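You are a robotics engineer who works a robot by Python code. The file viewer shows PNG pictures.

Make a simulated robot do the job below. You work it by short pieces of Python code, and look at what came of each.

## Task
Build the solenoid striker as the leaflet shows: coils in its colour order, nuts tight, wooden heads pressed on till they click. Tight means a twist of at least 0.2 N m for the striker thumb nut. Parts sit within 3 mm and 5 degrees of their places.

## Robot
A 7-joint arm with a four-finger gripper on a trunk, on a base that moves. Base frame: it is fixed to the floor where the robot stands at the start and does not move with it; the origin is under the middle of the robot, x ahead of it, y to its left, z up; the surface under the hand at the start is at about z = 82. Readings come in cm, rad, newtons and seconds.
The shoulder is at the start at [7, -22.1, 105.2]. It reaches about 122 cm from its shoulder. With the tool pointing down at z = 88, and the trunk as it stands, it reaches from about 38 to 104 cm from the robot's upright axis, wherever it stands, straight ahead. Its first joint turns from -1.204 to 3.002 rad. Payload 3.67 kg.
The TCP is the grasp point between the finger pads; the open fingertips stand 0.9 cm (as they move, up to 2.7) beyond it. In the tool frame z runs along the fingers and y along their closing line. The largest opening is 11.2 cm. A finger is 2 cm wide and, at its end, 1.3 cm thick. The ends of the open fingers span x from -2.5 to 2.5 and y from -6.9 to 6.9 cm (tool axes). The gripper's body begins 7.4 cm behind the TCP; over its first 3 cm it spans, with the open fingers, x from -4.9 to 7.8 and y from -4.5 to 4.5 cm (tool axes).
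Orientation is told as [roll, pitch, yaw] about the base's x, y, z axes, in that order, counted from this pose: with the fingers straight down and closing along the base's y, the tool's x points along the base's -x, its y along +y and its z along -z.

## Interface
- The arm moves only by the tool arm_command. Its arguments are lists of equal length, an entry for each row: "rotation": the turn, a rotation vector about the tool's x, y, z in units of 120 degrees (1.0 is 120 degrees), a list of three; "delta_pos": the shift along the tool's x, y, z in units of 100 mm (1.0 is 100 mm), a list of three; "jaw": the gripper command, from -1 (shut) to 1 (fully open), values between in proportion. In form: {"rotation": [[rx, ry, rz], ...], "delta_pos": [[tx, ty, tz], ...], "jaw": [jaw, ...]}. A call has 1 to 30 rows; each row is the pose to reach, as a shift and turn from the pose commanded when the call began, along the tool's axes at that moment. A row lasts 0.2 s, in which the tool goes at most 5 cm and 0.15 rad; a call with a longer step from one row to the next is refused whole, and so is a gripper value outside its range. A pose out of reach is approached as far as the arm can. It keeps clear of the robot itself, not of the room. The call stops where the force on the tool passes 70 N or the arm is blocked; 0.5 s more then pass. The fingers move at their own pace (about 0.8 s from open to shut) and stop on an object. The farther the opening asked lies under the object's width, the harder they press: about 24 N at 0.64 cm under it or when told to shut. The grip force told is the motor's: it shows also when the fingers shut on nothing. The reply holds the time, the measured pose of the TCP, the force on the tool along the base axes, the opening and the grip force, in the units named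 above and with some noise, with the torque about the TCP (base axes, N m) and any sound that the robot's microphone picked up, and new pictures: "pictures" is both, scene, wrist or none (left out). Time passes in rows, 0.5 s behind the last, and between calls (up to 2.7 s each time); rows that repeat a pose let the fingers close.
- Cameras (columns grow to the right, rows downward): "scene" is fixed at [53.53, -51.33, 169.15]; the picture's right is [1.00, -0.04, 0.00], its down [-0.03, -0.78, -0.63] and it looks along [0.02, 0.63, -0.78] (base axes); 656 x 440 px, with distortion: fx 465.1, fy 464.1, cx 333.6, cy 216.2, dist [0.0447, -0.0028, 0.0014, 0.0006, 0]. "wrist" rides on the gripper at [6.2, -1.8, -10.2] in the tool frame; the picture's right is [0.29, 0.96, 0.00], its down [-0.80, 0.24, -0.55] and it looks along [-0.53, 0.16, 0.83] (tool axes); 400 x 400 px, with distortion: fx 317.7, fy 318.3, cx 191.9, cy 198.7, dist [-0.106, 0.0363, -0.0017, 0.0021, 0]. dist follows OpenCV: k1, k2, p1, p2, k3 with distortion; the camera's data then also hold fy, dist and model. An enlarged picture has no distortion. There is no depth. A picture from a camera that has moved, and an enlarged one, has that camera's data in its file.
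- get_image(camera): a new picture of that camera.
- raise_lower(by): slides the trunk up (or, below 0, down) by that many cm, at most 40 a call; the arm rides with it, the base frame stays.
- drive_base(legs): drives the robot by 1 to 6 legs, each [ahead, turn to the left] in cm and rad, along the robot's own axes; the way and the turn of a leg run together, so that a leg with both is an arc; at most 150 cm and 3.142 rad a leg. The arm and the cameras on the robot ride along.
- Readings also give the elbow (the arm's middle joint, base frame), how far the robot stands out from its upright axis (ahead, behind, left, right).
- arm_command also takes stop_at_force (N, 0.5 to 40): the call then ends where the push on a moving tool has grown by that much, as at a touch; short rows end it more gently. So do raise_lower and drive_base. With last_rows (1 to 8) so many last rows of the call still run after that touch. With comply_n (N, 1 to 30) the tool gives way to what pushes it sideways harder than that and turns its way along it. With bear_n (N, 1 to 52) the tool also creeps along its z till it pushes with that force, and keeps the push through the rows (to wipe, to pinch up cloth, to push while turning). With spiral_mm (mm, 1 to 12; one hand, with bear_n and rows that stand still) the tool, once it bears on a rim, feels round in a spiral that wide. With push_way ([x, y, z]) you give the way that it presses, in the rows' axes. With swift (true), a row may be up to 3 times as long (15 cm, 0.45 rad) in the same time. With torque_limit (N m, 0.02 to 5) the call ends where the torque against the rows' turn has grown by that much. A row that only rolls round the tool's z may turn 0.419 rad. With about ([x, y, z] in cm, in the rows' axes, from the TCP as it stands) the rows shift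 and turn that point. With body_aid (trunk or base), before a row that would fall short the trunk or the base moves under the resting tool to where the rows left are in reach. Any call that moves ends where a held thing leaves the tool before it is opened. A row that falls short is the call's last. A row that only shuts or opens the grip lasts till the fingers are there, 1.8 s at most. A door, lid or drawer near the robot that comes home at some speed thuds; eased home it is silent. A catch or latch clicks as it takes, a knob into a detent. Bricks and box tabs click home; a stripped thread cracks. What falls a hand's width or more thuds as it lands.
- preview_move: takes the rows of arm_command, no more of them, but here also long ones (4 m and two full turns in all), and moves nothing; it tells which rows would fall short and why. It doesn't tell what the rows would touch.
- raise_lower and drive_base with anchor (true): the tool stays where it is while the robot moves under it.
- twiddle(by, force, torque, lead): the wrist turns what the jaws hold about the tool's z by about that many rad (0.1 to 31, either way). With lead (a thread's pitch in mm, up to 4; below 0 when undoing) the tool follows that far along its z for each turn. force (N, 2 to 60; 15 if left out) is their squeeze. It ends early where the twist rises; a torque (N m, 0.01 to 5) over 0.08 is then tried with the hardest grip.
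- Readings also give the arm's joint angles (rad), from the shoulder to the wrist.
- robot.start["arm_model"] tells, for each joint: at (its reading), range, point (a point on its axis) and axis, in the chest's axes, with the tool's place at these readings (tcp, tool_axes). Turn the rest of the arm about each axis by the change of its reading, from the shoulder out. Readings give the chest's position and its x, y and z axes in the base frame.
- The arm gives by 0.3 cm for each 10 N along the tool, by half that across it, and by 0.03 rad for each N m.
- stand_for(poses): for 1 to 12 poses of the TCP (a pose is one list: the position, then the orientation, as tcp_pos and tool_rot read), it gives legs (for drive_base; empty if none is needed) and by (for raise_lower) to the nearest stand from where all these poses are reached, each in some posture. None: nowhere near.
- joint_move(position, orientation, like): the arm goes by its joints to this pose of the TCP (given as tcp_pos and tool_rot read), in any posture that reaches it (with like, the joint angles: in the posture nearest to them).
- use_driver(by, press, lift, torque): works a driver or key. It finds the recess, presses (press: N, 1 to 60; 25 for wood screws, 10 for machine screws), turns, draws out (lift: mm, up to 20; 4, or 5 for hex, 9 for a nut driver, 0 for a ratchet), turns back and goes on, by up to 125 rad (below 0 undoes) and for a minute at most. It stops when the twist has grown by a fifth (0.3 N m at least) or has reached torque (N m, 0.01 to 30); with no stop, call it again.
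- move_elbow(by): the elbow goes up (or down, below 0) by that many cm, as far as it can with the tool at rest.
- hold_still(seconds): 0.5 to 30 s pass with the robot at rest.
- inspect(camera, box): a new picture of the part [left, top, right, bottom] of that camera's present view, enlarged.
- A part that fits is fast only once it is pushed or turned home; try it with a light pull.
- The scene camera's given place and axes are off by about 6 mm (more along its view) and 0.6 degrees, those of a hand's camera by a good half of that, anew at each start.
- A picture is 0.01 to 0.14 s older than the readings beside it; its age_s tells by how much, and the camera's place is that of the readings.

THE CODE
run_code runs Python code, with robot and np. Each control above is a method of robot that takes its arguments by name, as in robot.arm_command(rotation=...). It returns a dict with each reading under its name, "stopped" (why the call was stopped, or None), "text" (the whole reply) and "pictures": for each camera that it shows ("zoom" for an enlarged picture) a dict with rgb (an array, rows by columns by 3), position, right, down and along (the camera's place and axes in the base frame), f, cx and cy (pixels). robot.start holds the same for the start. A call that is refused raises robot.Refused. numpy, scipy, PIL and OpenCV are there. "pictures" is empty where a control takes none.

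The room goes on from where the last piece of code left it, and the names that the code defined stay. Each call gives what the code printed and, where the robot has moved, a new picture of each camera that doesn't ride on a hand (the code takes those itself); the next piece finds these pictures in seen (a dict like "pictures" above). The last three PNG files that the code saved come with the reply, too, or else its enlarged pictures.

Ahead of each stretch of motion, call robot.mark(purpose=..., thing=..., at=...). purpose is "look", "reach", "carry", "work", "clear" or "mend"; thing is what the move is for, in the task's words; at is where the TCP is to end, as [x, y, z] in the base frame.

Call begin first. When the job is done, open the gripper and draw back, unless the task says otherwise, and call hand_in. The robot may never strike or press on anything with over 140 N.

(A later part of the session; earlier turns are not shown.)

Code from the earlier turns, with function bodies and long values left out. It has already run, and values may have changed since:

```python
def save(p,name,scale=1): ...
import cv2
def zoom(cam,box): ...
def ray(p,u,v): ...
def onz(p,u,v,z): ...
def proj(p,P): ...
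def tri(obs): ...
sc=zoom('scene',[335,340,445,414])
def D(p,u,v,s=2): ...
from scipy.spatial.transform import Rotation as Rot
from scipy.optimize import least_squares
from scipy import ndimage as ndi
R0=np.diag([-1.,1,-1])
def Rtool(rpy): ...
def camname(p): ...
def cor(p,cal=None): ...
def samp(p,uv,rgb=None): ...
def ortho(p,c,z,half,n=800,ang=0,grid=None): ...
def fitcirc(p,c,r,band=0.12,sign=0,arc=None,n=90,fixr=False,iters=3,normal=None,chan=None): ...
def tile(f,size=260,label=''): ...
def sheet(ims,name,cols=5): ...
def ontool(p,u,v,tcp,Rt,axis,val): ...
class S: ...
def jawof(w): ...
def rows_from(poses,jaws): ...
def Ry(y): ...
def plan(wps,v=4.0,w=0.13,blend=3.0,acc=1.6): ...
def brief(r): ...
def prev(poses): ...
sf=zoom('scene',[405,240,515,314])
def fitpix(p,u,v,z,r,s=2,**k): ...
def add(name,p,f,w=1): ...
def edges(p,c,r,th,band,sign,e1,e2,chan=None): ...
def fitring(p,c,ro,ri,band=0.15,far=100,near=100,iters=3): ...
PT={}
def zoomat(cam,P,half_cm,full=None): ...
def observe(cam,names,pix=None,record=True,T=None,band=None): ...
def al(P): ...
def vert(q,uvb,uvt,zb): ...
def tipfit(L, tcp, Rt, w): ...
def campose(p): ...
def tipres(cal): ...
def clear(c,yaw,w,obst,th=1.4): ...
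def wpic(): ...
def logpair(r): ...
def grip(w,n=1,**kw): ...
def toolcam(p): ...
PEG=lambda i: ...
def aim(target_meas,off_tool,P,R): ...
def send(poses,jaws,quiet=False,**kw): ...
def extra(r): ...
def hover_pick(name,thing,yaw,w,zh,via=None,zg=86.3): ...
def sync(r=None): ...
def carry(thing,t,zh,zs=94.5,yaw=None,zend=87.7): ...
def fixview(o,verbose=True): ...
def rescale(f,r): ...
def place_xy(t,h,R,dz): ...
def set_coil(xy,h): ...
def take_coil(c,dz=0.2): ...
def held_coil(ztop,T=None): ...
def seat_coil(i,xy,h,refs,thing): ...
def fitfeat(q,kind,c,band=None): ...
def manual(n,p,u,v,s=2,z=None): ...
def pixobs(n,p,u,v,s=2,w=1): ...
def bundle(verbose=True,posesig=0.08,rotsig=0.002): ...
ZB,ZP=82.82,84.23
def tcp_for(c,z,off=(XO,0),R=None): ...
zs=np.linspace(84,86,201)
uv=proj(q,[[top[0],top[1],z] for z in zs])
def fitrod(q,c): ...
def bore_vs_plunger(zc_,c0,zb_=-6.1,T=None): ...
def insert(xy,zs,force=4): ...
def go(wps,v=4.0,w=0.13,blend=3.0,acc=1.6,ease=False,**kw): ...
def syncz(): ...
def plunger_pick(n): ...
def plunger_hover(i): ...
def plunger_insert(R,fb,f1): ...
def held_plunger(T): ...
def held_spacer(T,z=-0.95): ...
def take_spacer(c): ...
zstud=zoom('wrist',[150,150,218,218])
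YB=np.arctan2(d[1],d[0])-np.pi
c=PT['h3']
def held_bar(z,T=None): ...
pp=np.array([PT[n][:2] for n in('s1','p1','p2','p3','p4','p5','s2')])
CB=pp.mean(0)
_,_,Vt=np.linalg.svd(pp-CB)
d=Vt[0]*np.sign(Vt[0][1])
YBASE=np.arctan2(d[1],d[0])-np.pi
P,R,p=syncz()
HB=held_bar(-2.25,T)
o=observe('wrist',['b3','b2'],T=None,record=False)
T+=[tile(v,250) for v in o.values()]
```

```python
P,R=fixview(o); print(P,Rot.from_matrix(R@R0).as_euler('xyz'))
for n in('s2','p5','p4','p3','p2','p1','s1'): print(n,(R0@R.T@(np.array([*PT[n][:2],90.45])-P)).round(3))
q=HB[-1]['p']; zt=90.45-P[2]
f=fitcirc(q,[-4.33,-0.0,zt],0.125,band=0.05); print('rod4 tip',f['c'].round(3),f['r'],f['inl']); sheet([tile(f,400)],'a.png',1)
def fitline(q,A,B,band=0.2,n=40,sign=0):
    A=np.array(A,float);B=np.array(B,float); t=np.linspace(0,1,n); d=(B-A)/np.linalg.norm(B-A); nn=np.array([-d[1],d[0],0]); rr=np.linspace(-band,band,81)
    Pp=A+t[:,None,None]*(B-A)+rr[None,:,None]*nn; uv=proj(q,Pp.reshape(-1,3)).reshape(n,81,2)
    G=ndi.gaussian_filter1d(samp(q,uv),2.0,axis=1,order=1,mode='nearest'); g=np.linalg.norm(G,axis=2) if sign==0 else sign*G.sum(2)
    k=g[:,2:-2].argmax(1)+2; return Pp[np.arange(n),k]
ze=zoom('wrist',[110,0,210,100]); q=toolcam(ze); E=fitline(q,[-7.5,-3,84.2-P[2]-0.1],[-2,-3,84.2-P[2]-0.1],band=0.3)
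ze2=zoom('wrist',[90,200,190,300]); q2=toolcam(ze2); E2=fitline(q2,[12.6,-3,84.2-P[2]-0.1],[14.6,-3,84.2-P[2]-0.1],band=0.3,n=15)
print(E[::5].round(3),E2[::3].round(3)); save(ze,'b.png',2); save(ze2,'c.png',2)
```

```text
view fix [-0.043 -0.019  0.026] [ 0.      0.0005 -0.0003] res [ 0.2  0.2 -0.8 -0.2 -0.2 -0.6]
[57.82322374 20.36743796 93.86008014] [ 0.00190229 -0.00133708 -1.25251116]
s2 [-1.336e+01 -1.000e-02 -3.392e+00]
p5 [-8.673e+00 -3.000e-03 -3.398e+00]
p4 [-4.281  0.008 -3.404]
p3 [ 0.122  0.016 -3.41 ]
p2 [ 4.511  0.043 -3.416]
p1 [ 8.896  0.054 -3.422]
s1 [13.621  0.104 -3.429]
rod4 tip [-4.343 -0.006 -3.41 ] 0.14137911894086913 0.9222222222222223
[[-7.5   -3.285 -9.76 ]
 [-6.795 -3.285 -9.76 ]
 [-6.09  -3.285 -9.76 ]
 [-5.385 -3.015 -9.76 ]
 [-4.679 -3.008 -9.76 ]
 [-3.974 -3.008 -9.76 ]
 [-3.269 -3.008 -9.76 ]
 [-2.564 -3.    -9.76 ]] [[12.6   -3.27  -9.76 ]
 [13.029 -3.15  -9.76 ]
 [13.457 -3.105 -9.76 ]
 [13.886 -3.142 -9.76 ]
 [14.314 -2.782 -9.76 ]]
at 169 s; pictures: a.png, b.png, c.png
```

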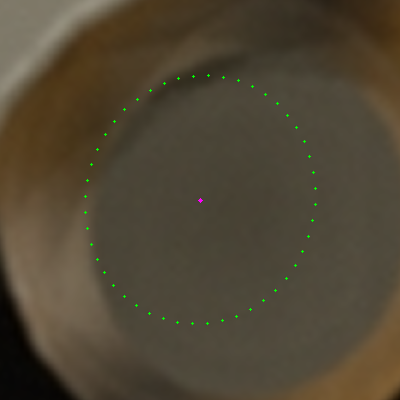

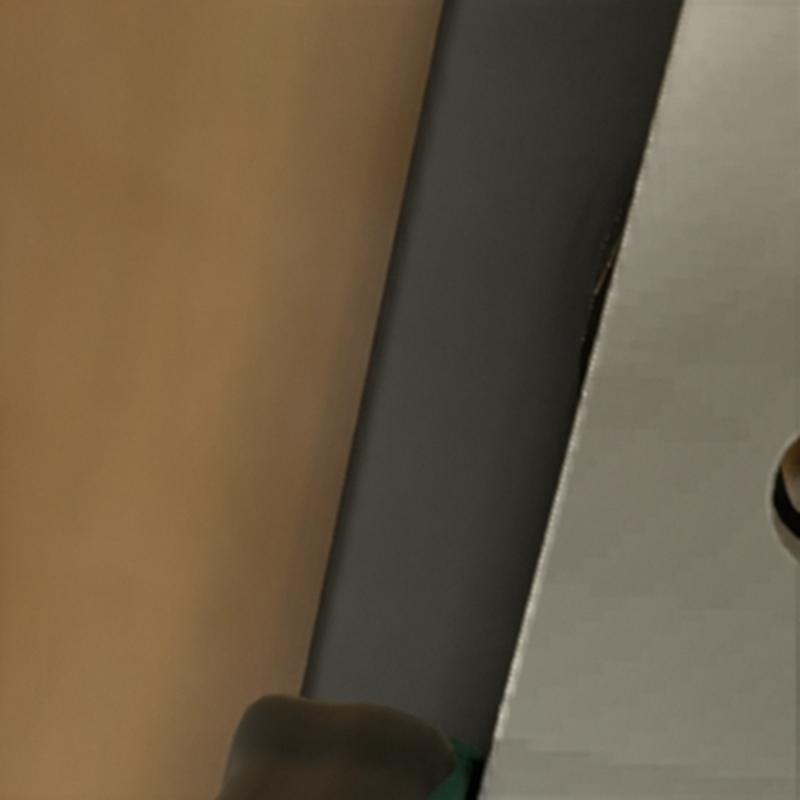

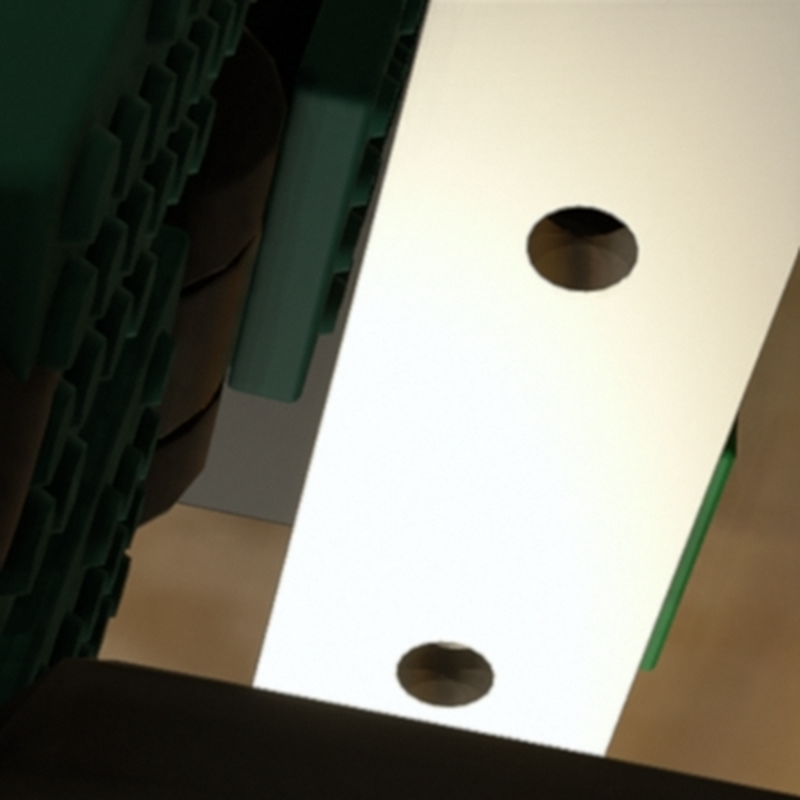

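```python
d=R@R0@np.array([0.125,0.055,0]); xy=S.pos[:2]+d[:2]; Rn=Rot.from_rotvec([0,0,0.0046]).as_matrix()@S.R
ps=[(np.array([xy[0],xy[1],z]),Rn) for z in (93.7,93.55,93.4,93.2,93.0,92.8,92.55,92.3,92.1,91.9,91.6,91.2,90.85,90.55,90.3,90.05)]
r=send(ps,[S.jaw]*len(ps),stop_at_force=5)
P,R,p=syncz(); print(S.z); save(p,'a.png',2)
save(zoom('scene',[320,205,400,275]),'c.png',2)
```

```text
t 172.7 tcp [58.01, 20.31, 90.37] [0.0, 0.0, -1.247] F [0.2, -0.2, -0.5] T [0.1, 0.03, -0.02] w 2.8 g 22.3 stop stopped in row 16: the force on the tool changed by as much as was asked; the commanded pose now lies on the row's line, as far along as the tool got
 pose(pic) [58.064 20.295 90.428] [ 0.0036  0.0029 -1.2464]  cmd [57.915 20.266 90.4  ]
90.3991070796788
at 173 s; pictures: scene, a.png, c.png
```

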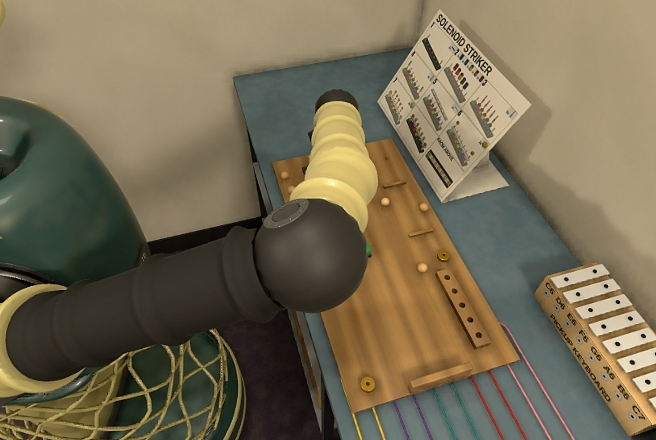

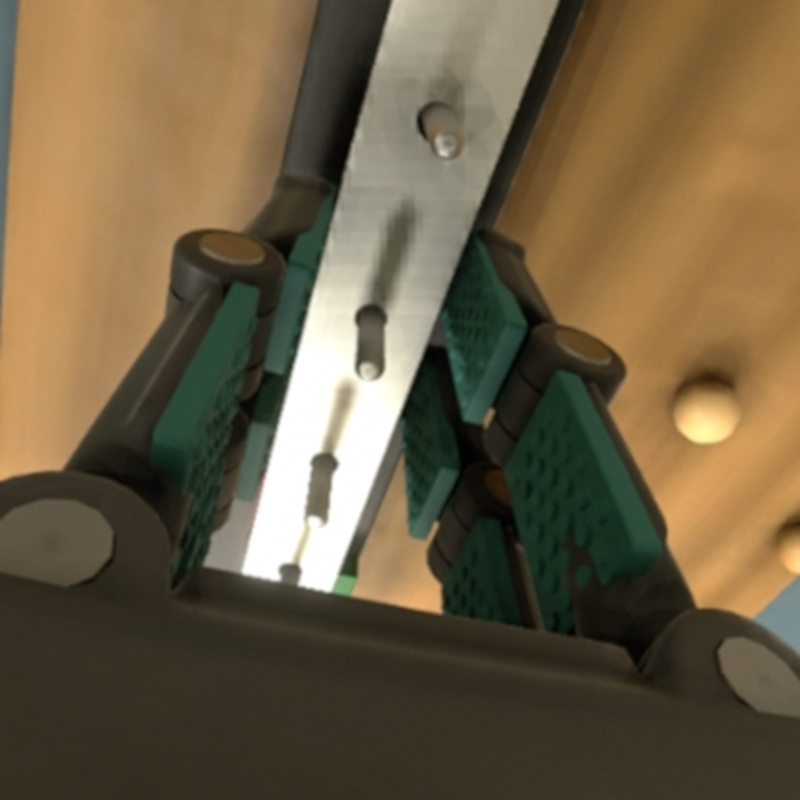

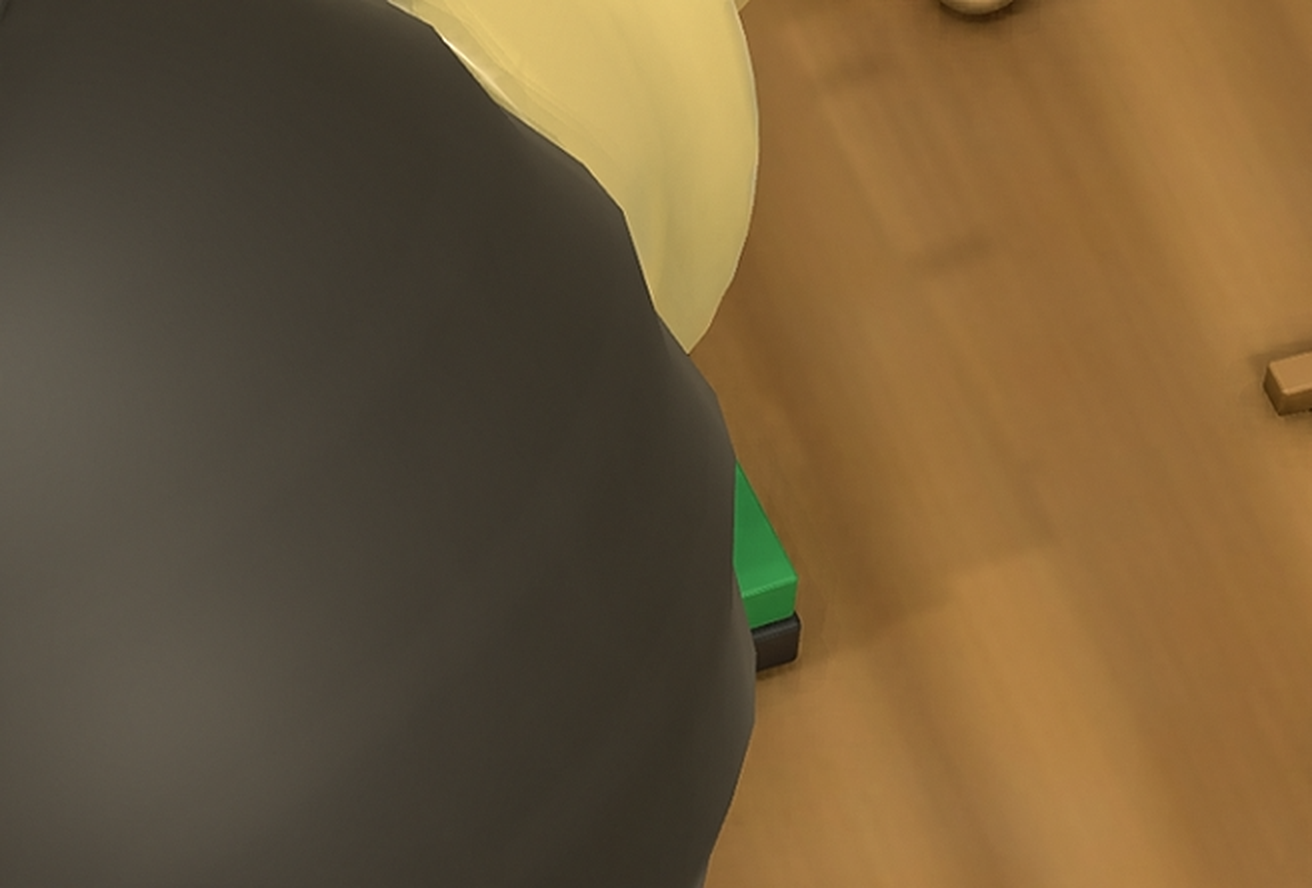

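```python
for n,p_,u,v in(('nutA',sf,468,178),('nutB',sc,392,524)):
    q=cor(p_)
    for z in (83.9,84.0,84.1):
        f=fitring(q,onz(*D(q,u,v),z),1.27,0.33); d=f['c']-q['position']; a=np.degrees(np.arctan2(d[1],d[0]))+180
        g=fitcirc(q,[*f['c'][:2],ZB],f['r'],band=0.15,arc=(a-70,a+70),fixr=True,sign=1); print(n,f['c'].round(2),round(f['r'],3),round(f['ri'],3),'foot',g['c'].round(2),round(g['inl'],2))
    PT[n]=np.array([*f['c'][:2],84.0]); PT[n]=onz(*D(q,u,v),84.0)
q=cor(zs); zz=np.linspace(88.0,89.5,301)
im=ortho
Pc=PT['s1']; dd=q['position']-Pc; dd[2]=0; dd/=np.linalg.norm(dd); side=np.array([-dd[1],dd[0],0])
G=np.array([[[*(Pc+dd*0.3*np.cos(t)+side*0.3*np.sin(t))[:2],z] for t in np.linspace(-1.3,1.3,120)] for z in zz[::-1]])
uv=proj(q,G.reshape(-1,3)).reshape(301,120,2); im=np.clip(samp(q,uv),0,255).astype(np.uint8); save(im,'b.png',3)
robot.mark(purpose='clear',thing='top bar',at=[S.pos[0],S.pos[1],95.5]); grip(4.0)
c=PT['nutA']
r=hover_pick('nutA','thumb nut',YBASE,3.9,88.5,via=[([S.pos[0],S.pos[1],97],),([c[0],c[1],94],)],zg=85.8)
P,R,p=syncz(); save(p,'a.png',2)
save(zoom('scene',[285,140,395,280]),'c.png',2)
```

```text
nutA [81.63  6.16 83.9 ] 1.315 0.334 foot [81.62  5.99 82.82] 0.67
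nutA [81.6  6.1 84. ] 1.313 0.334 foot [81.62  5.99 82.82] 0.7
nutA [81.57  6.03 84.1 ] 1.311 0.333 foot [81.62  5.99 82.82] 0.68
nutB [ 62.3  -21.55  83.9 ] 1.248 0.34 foot [ 62.28 -21.57  82.82] 0.51
nutB [ 62.29 -21.59  84.  ] 1.246 0.34 foot [ 62.22 -21.54  82.82] 0.44
nutB [ 62.28 -21.62  84.1 ] 1.245 0.339 foot [ 62.22 -21.54  82.82] 0.44
Traceback (most recent call last):
  File "code66", line 8, in <module>
    q=cor(zs); zz=np.linspace(88.0,89.5,301)
  File "code7", line 10, in cor
    c=(cal or CAL)[camname(p)]
                   ~~~~~~~^^^
  File "code7", line 8, in camname
    def camname(p): return 'scene' if p['position'][2]>160 else 'wrist'
                                      ~^^^^^^^^^^^^
IndexError: only integers, slices (`:`), ellipsis (`...`), numpy.newaxis (`None`) and integer or boolean arrays are valid indices
at 173 s; pictures: none, as the robot has not moved
```

```python
robot.mark(purpose='clear',thing='top bar',at=[S.pos[0],S.pos[1],95.5]); grip(4.0)
c=PT['nutA']
r=hover_pick('nutA','thumb nut',YBASE,3.9,88.5,via=[([S.pos[0],S.pos[1],97],),([c[0],c[1],94],)],zg=85.8)
P,R,p=syncz(); save(p,'a.png',2)
save(zstud,'b.png',2)
sv=zoom('scene',[285,140,395,280]); save(sv,'c.png',2)
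```

```text
t 173.3 tcp [58.02, 20.29, 90.35] [0.0, 0.0, -1.247] F [0.3, -0.5, -0.6] T [-0.01, 0.01, -0.01] w 3.96 g 0.1 stop None
   >> mean force: [-0.02, -0.11, 0.4]
t 176.2 tcp [81.61, 6.18, 88.43] [0.0, 0.0, -1.247] F [-0.9, 0.1, -0.4] T [0.0, -0.01, 0.0] w 3.96 g 0.1 stop None
 pose(pic) [81.478  5.989 88.434] [ 0.0013  0.0013 -1.2445]  cmd [81.625  6.123 88.5  ]
at 176 s; pictures: scene, a.png, b.png, c.png
```

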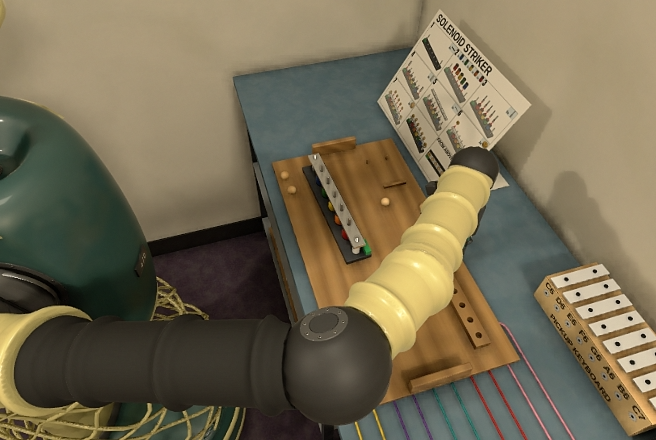

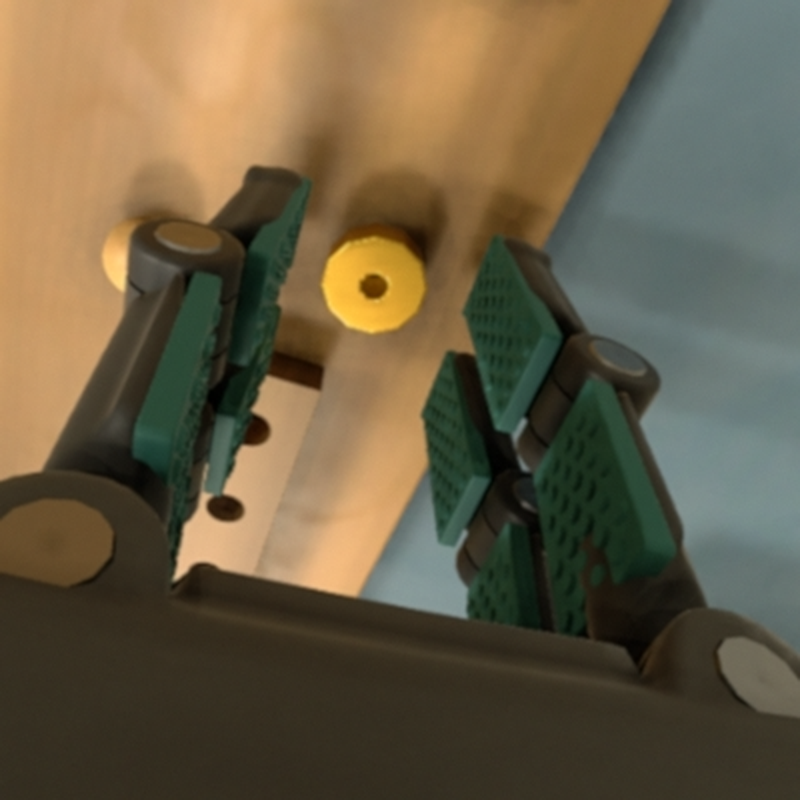

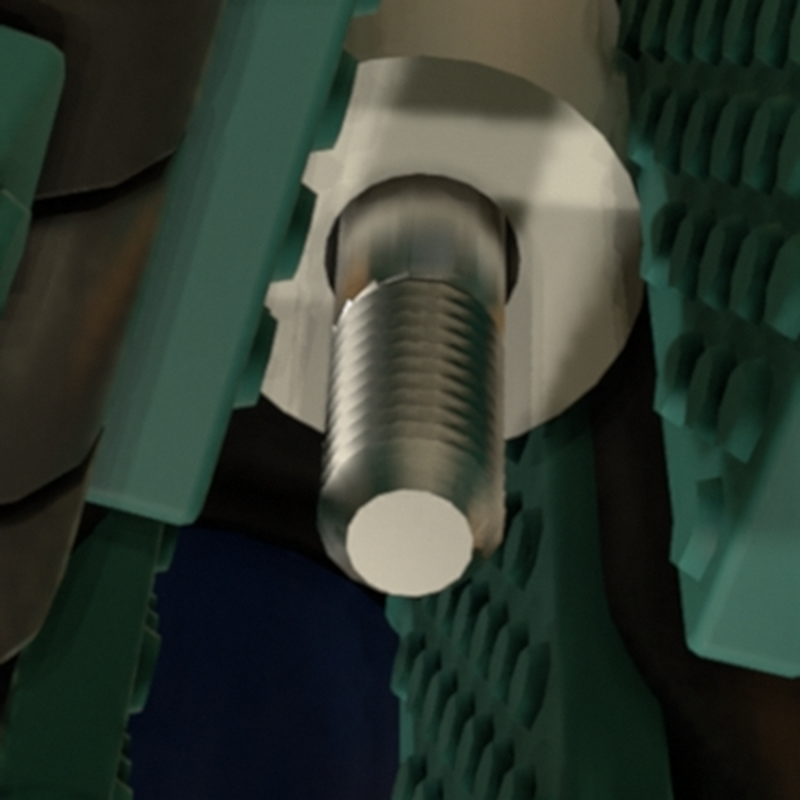

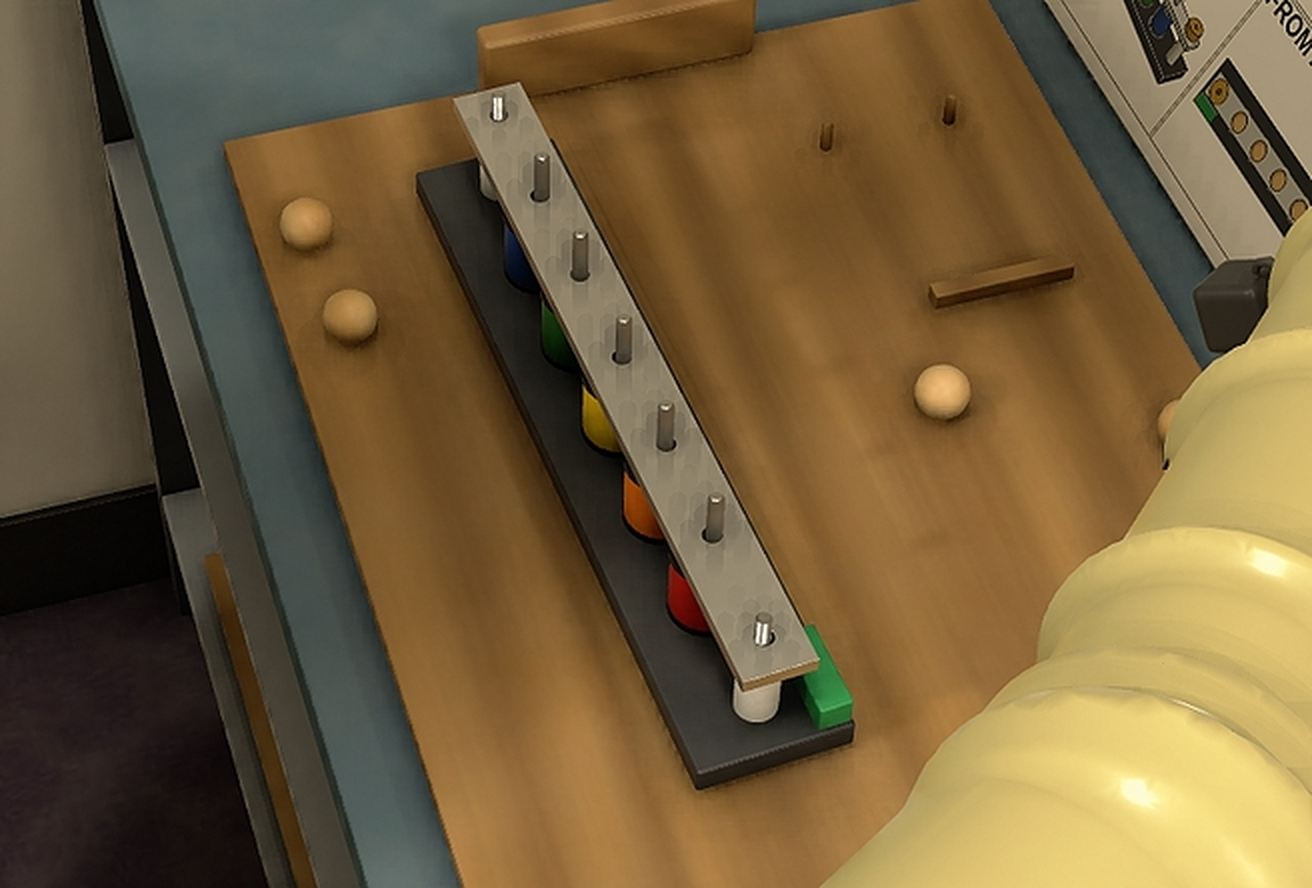

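```python
zn=zoom('wrist',[150,105,225,180]); q=cor(zn); c=onz(*D(cor(p),373,286),84.02+P[2]-S.z)
def fitnut(q,c,arc=None,band=0.2):
    c=np.array(c,float); e1,e2=np.array([1.,0,0]),np.array([0,1.,0]); d=c-q['position']; a=np.arctan2(d[1],d[0])
    th=a+np.radians(np.linspace(-110,110,160)) if arc is None else np.radians(np.linspace(*arc,160))
    x=None
    for it in range(3):
        A=edges(q,c,1.28 if x is None else x[2]*1.012,th,band if it==0 else 0.09,0,e1,e2)
        def f(x):
            v=A-x[:2]; ang=np.arctan2(v[:,1],v[:,0])-x[3]; ang=(ang+np.pi/12)%(np.pi/6)-np.pi/12
            return np.hypot(*v.T)*np.cos(ang)-x[2]
        s=min((least_squares(f,[0,0,1.26,a0],loss='cauchy',f_scale=0.01) for a0 in np.radians([0,7.5,15,22.5])),key=lambda s:s.cost); x=s.x; c=c+[x[0],x[1],0]
    return dict(c=c,r=x[2],ang=np.degrees(x[3])%30,inl=float((np.abs(f(x))<0.02).mean()),uv=proj(q,c)[0],e=(e1,e2),p=q)
fn=fitnut(q,c); print(fn['c'],fn['r'],fn['ang'],fn['inl'],np.degrees(YBASE)%30)
fh=fitcirc(q,fn['c'],0.33,band=0.07,sign=1); print(fh['c'],fh['r'],fh['inl'])
sheet([tile(fn,400),tile(fh,400)],'a.png',2)
s_a=zoom('scene',[300,205,410,279]); s_b=zoom('scene',[270,135,380,209])
def mark_pts(p,Ps,s=2):
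    im=cv2.resize(p['rgb'],None,fx=s,fy=s,interpolation=cv2.INTER_CUBIC)
    for u,v in proj(cor(p),Ps): cv2.drawMarker(im,(int(round((u+.5)*s-.5)),int(round((v+.5)*s-.5))),(255,0,255),0,7,1)
    return im
Ps=[PT['s1'],PT['s2']]+[[*PEG(i)[:2],90.42] for i in range(1,6)]
save(mark_pts(s_a,Ps),'b.png'); save(mark_pts(s_b,Ps),'c.png')
```

```text
[81.57235871  5.864636   84.02221247] 1.258359493899525 18.26899294756423 0.86875 18.46230781342547
[81.56536546  5.83729394 84.02221247] 0.375255801106667 0.7857142857142857
at 176 s; pictures: a.png, b.png, c.png
```

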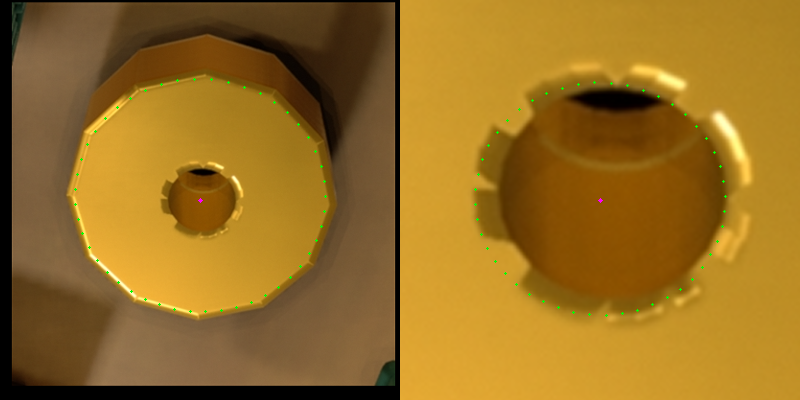

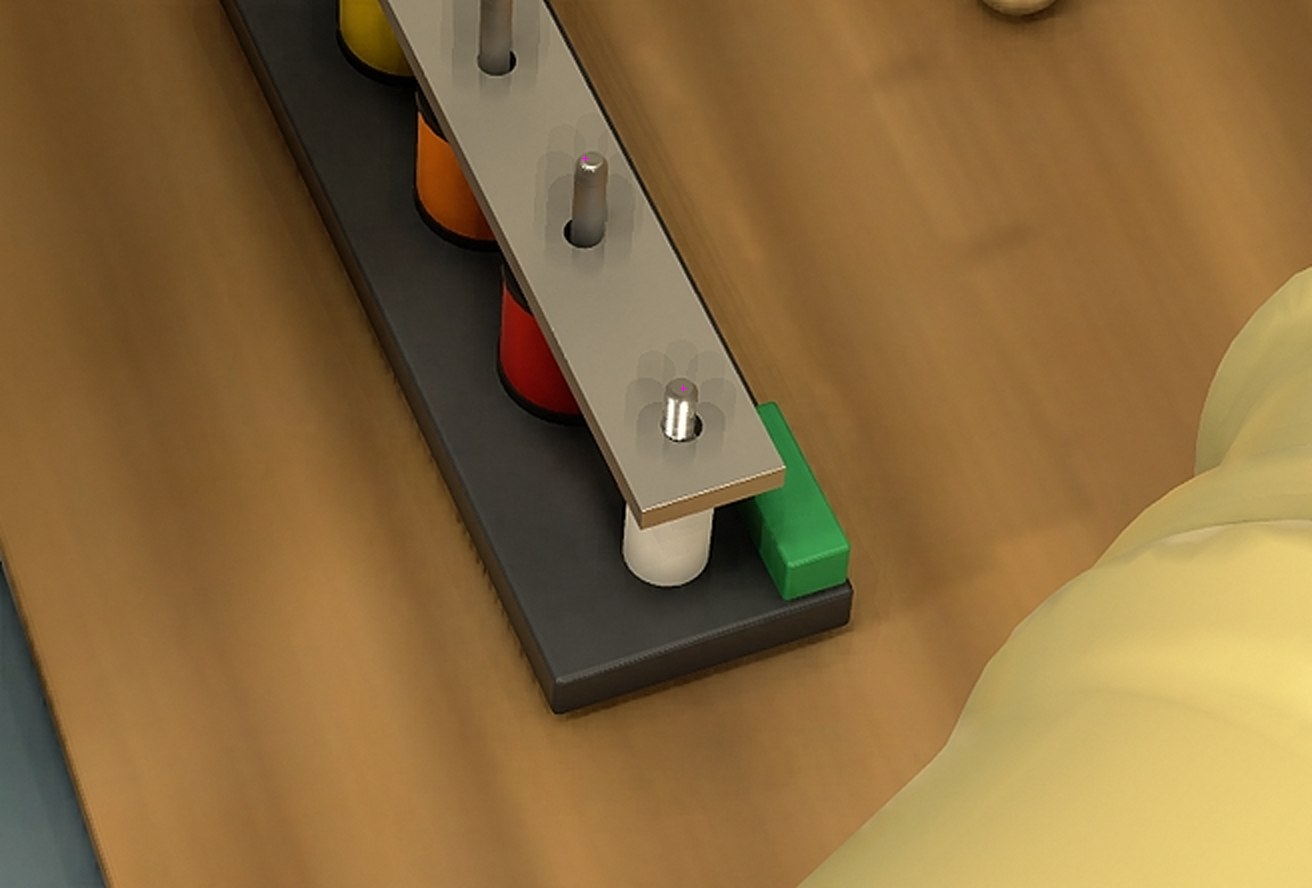

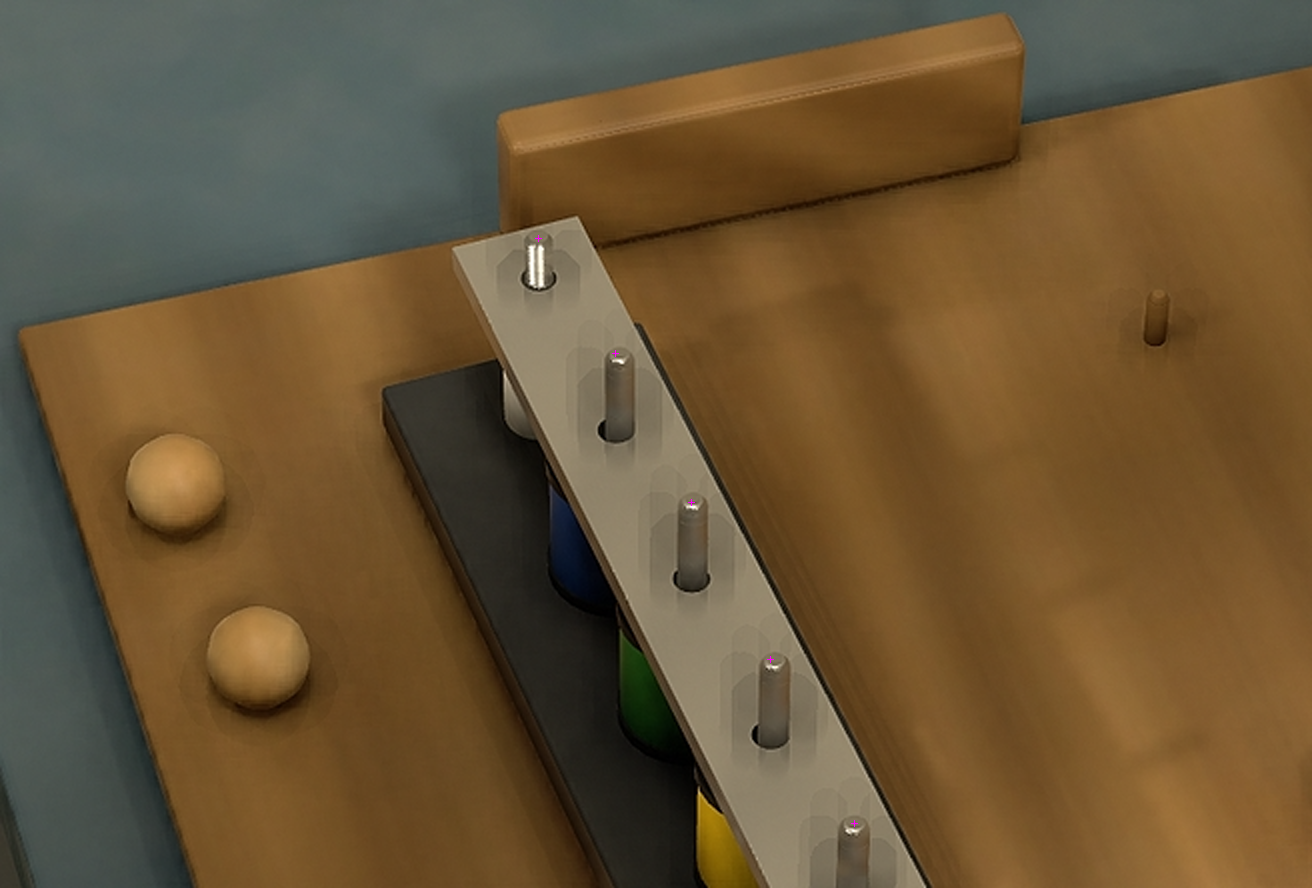

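```python
def held_nut(z,T=None):
    zn=zoom('wrist',[140,115,235,210]); q=toolcam(zn)
    fh=fitcirc(q,[0,0,z],0.335,band=0.2,sign=1); fh=fitcirc(q,fh['c'],0.335,band=0.04,sign=1,fixr=True)
    fn=fitnut(q,fh['c'],arc=(-70,50),band=0.12) if False else None
    print('nut hole',fh['c'].round(3),round(fh['inl'],2))
    if T is not None: T.append(tile(fh,400))
    return fh,zn
c=fn['c']
r=go([([c[0],c[1],c[2]+3.6],),([c[0],c[1],c[2]+1.8],)],v=0.8,blend=0.3,stop_at_force=4); assert not r['stopped']
P,R,p=syncz(); zn=zoom('wrist',[140,115,235,210]); f0=fitnut(toolcam(zn),[0,0,-1.8]); hN=rescale(f0,1.258); print('before closing',f0['c'],f0['r'],hN,f0['inl'])
r=grip(1.7); P,R,p=syncz(); T=[]; fh,zn=held_nut(hN[2],T); save(zn,'a.png',2)
assert 2.0<r['width']<2.7
t=PT['s1']; YN=YBASE+2.15
print(prev([([t[0],t[1],97],YBASE+1.1),([t[0],t[1],97],YN),([t[0],t[1],92],YN)]+[([t[0],t[1],92],YN-k*1.1) for k in range(1,3)]))
robot.mark(purpose='carry',thing='thumb nut',at=[t[0],t[1],92.2])
r=go([([S.pos[0],S.pos[1],93],YBASE+0.25),([t[0]+3,t[1],98],YN-0.3),([t[0],t[1],97.0],YN)],blend=4,w=0.145,ease=True)
print(r['joint angles'],[l for l in r['text'].split('\n') if 'allow' in l])
P,R,p=syncz(); save(p,'c.png',2); fh,zn=held_nut(hN[2],T); sheet(T,'b.png',2)
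```

```text
t 177.7 tcp [81.7, 5.95, 85.84] [0.0, 0.0, -1.247] F [0.2, -0.4, -0.3] T [0.01, 0.03, 0.03] w 3.96 g 0.1 stop None
 pose(pic) [81.793  5.986 85.899] [ 6.0000e-04  2.0000e-03 -1.2437e+00]  cmd [81.572  5.865 85.822]
before closing [-0.0106875  -0.10284714 -1.8       ] 1.2529031588984845 [ 0.01486485 -0.09695726 -1.85055624] 0.91875
t 178.4 tcp [81.69, 5.93, 85.81] [-0.001, 0.0, -1.247] F [0.3, 0.6, 0.8] T [0.04, -0.01, -0.04] w 2.26 g 18.6 stop None
   >> mean force: [0.05, -0.04, -0.01]
 pose(pic) [81.575  5.942 85.957] [ 1.100e-03  9.000e-04 -1.245e+00]  cmd [81.793  5.986 85.899]
nut hole [ 0.043 -0.    -1.851] 1.0
every row is in reach
t 182.3 tcp [62.37, 7.39, 96.96] [0.004, -0.002, 0.897] F [-0.1, -0.3, 0.0] T [0.0, 0.0, -0.04] w 2.26 g 18.6 stop None
[1.948, 0.412, 1.415, 1.901, 1.899, 1.461, -2.595] ["joints allow a turn about the tool's z of: [6.283, -0.349]"]
 pose(pic) [62.321  7.519 96.9  ] [0.0049 0.0014 0.8974]  cmd [62.193  7.46  97.   ]
nut hole [ 0.047  0.002 -1.851] 1.0
at 182 s; pictures: scene, a.png, c.png, b.png
```

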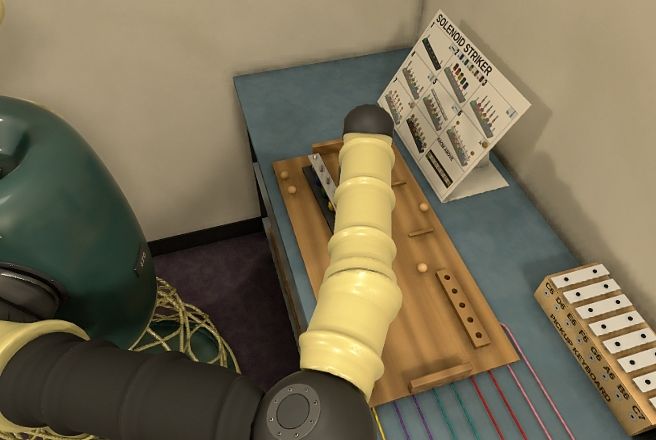

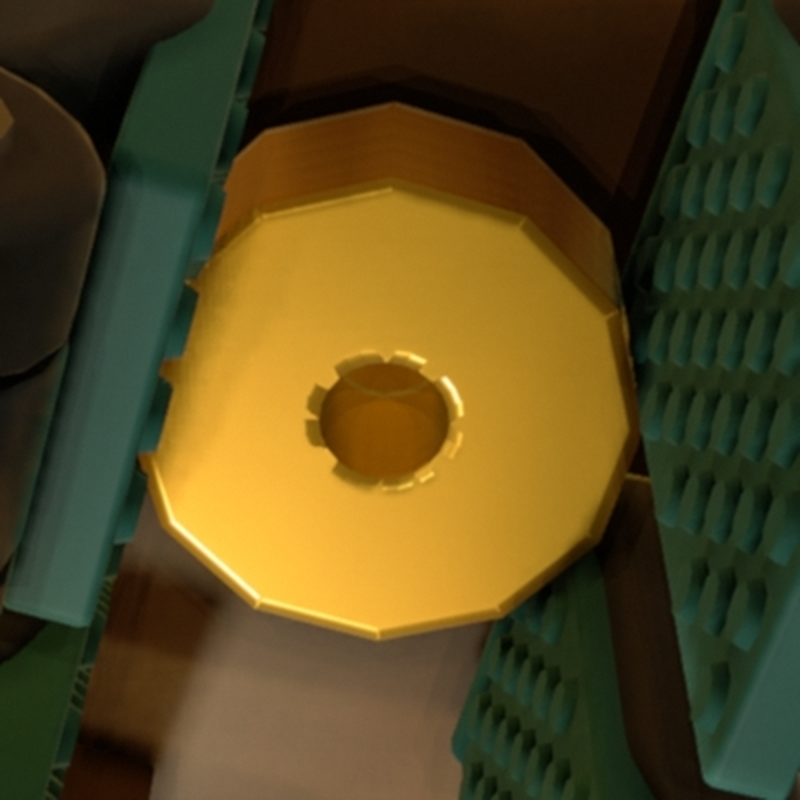

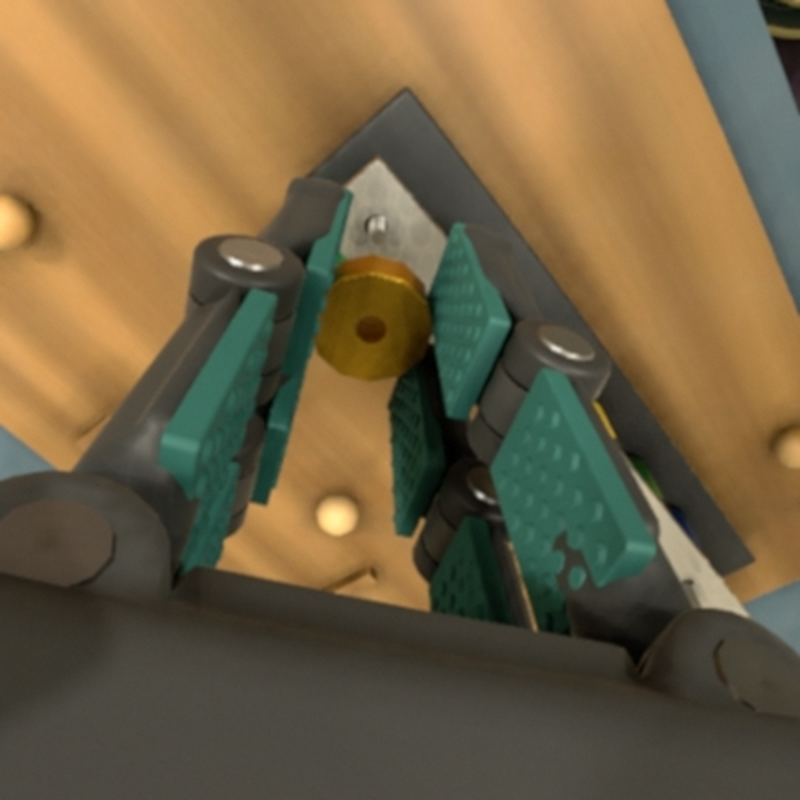

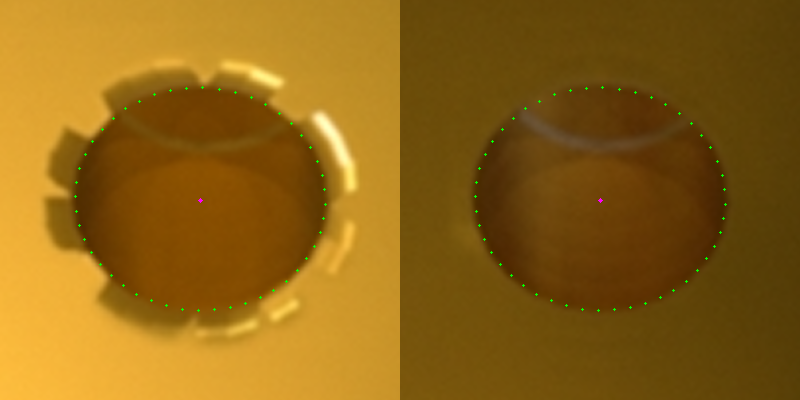

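```python
q=toolcam(zn); f1=fitnut(q,[0.04,0,-1.85],arc=(-75,65),band=0.1); print('outline',f1['c'].round(3),f1['r'],f1['inl'],rescale(f1,1.258).round(3))
T=[];o=observe('wrist',['b3','s1','b1'],T=T,record=False)
for n in o: print(n,(o[n]['c']-PT[n]).round(3))
T.append(tile(f1,200)); sheet(T,'a.png',4)
zs1=zoom('wrist',[155,70,225,140]); save(zs1,'b.png',2)
```

```text
outline [ 0.023  0.    -1.85 ] 1.33472240106676 0.89375 [-0.34  -0.089 -1.133]
b3 wrist [70.45 22.16 83.74] 1.062 0 0.006 1.0
s1 wrist [62.24  7.46 89.39] 0.262 0 0.008 0.92
b1 wrist [76.37  3.08 83.74] 1.067 0 0.005 1.0
b3 [0.026 0.008 0.019]
s1 [ 0.05  -0.004  0.   ]
b1 [0.028 0.012 0.02 ]
at 182 s; pictures: a.png, b.png
```

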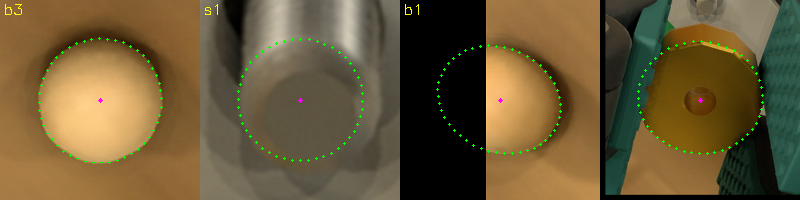

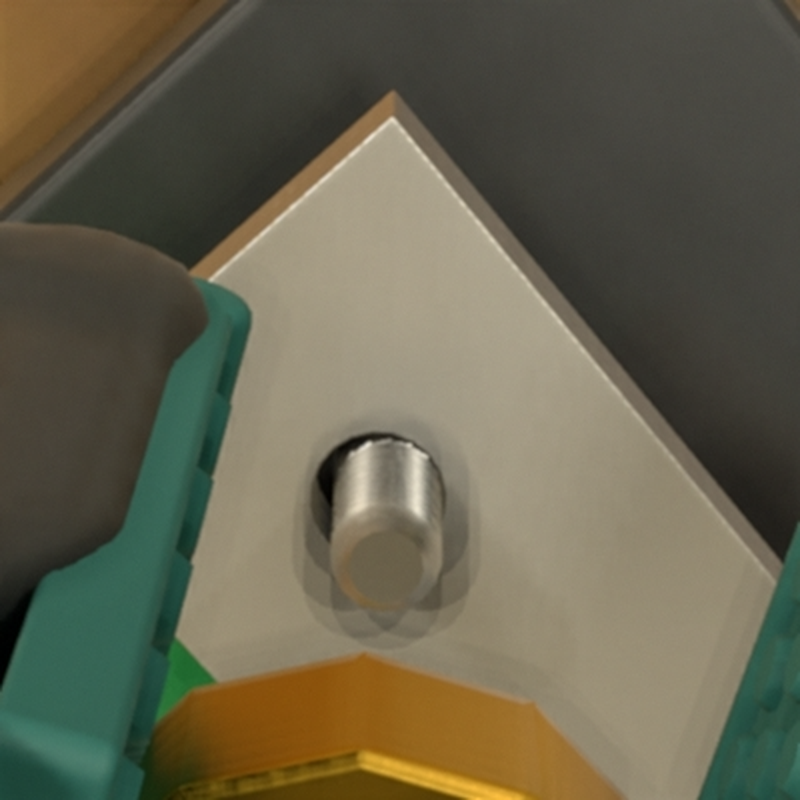

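```python
q=cor(zs1); fs=fitcirc(q,onz(*D(q,386,566),89.39),0.2,band=0.03,fixr=True); o['s1']=fs; print(fs['c'],fs['inl'])
P,R=fixview(o); Pp,Rp=campose(zs1)
def world_from_view(p,u,v,z,P,R,s=2):
    q=toolcam(p); o_=P+R@R0@q['position']; d=R@R0@ray(*D(q,u,v,s)); return o_+d*(z-o_[2])/d[2]
ST=world_from_view(zs1,*((fs['uv']+0.5)*2-0.5),89.39,P,R); CORNER=world_from_view(zs1,393,119,88.24,P,R); print(ST,PT['s1'],CORNER)
HN=np.array([0.04,0.0]); xy=place_xy(ST,HN,R,-3.05); print(xy-P[:2])
r=go([([xy[0],xy[1],92.85],)],v=1.5,ease=True)
P,R,p=syncz(); save(p,'a.png',2); zc2=zoom('wrist',[155,60,235,140]); save(zc2,'b.png',2)
T=[];o=observe('wrist',['b3'],T=T,record=False)
```

```text
[62.23265228  7.53353593 89.39      ] 1.0
 view fix [-0.035 -0.062 -0.035] [ 0.002  -0.0008  0.0012] res [-0.4  0.2 -0.8  0.  -1.   0.3  0.5  0. ]
[62.19874161  7.47470855 89.39      ] [62.19252177  7.460492   89.38917068] [61.41790422  5.63422676 88.24      ]
[-0.10077533 -0.02531933]
t 183.8 tcp [62.18, 7.42, 92.91] [0.004, -0.001, 0.896] F [0.6, 0.7, -0.8] T [-0.02, 0.0, -0.03] w 2.26 g 18.8 stop None
 pose(pic) [62.317  7.602 93.008] [ 3.100e-03 -4.000e-04  8.975e-01]  cmd [62.186  7.431 92.85 ]
b3 wrist [70.56 22.19 83.83] 1.06 0 0.009 0.85
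at 184 s; pictures: scene, a.png, b.png
```

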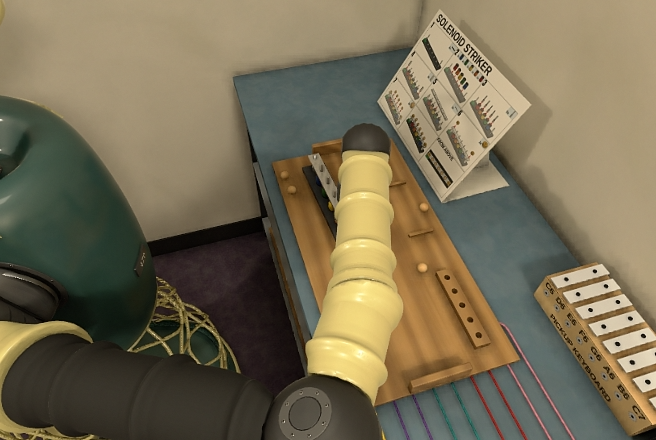

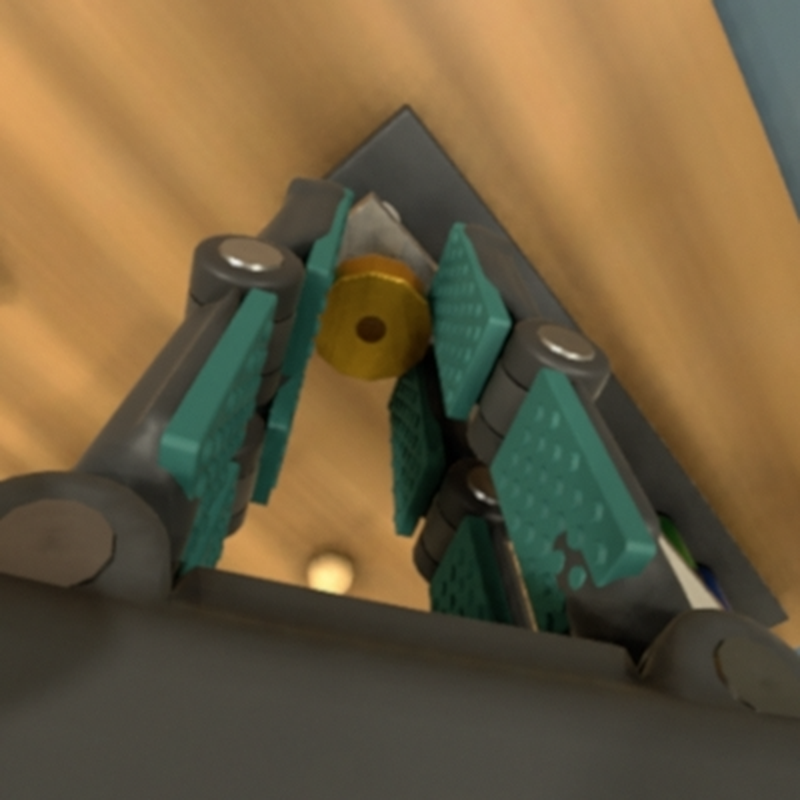

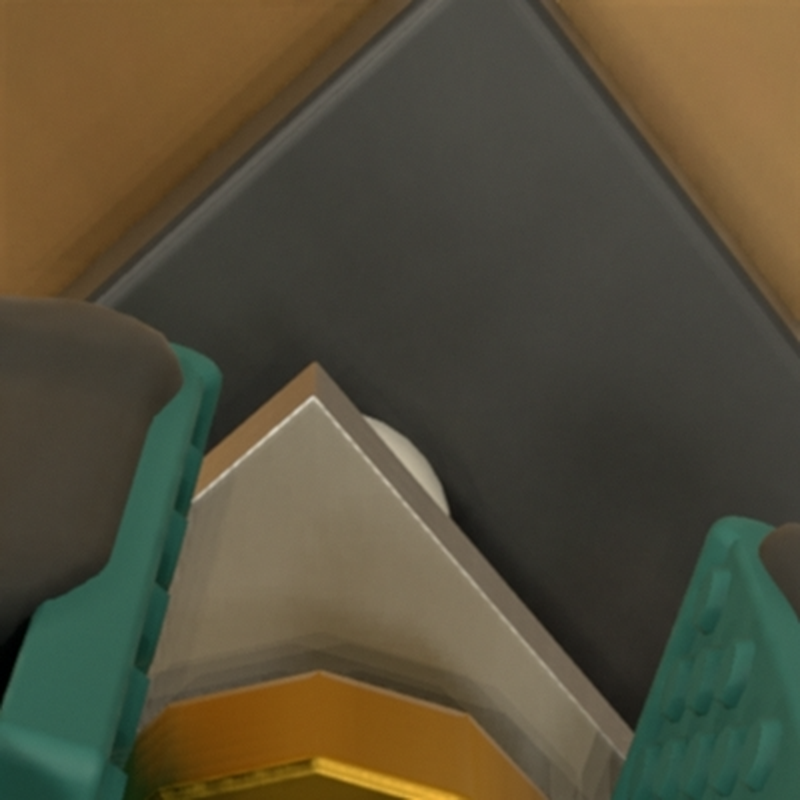

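```python
Pz=np.array([P[0],P[1],92.9])
cm=world_from_view(zc2,314,398,88.24,Pz,R); Ptrue=Pz+CORNER-cm; xy=place_xy(ST,HN,R,-3.05); print(Ptrue,xy-Ptrue[:2])
S.pos=Ptrue.copy()
r=insert(Ptrue[:2]+(xy-Ptrue[:2])*0.95,[92.75,92.6,92.45,92.3,92.15,92.0,91.85,91.7,91.55,91.4],force=3)
P,R,p=syncz(); print(S.z); zc3=zoom('wrist',[145,80,245,200]); save(zc3,'b.png',2)
```

```text
[62.16931221  7.52137246 92.9       ] [ 0.01126433 -0.08478437]
t 185.4 tcp [62.18, 7.33, 92.33] [0.004, -0.001, 0.896] F [-0.2, 1.1, -0.1] T [0.06, 0.01, -0.01] w 2.26 g 18.1 stop stopped in row 6: the force on the tool changed by as much as was asked; the commanded pose now lies on the row's line, as far along as the tool got
 pose(pic) [62.268  7.415 92.394] [ 5.100e-03 -7.000e-04  8.966e-01]  cmd [62.18   7.441 92.36 ]
92.36182902976483
at 185 s; pictures: scene, b.png
```

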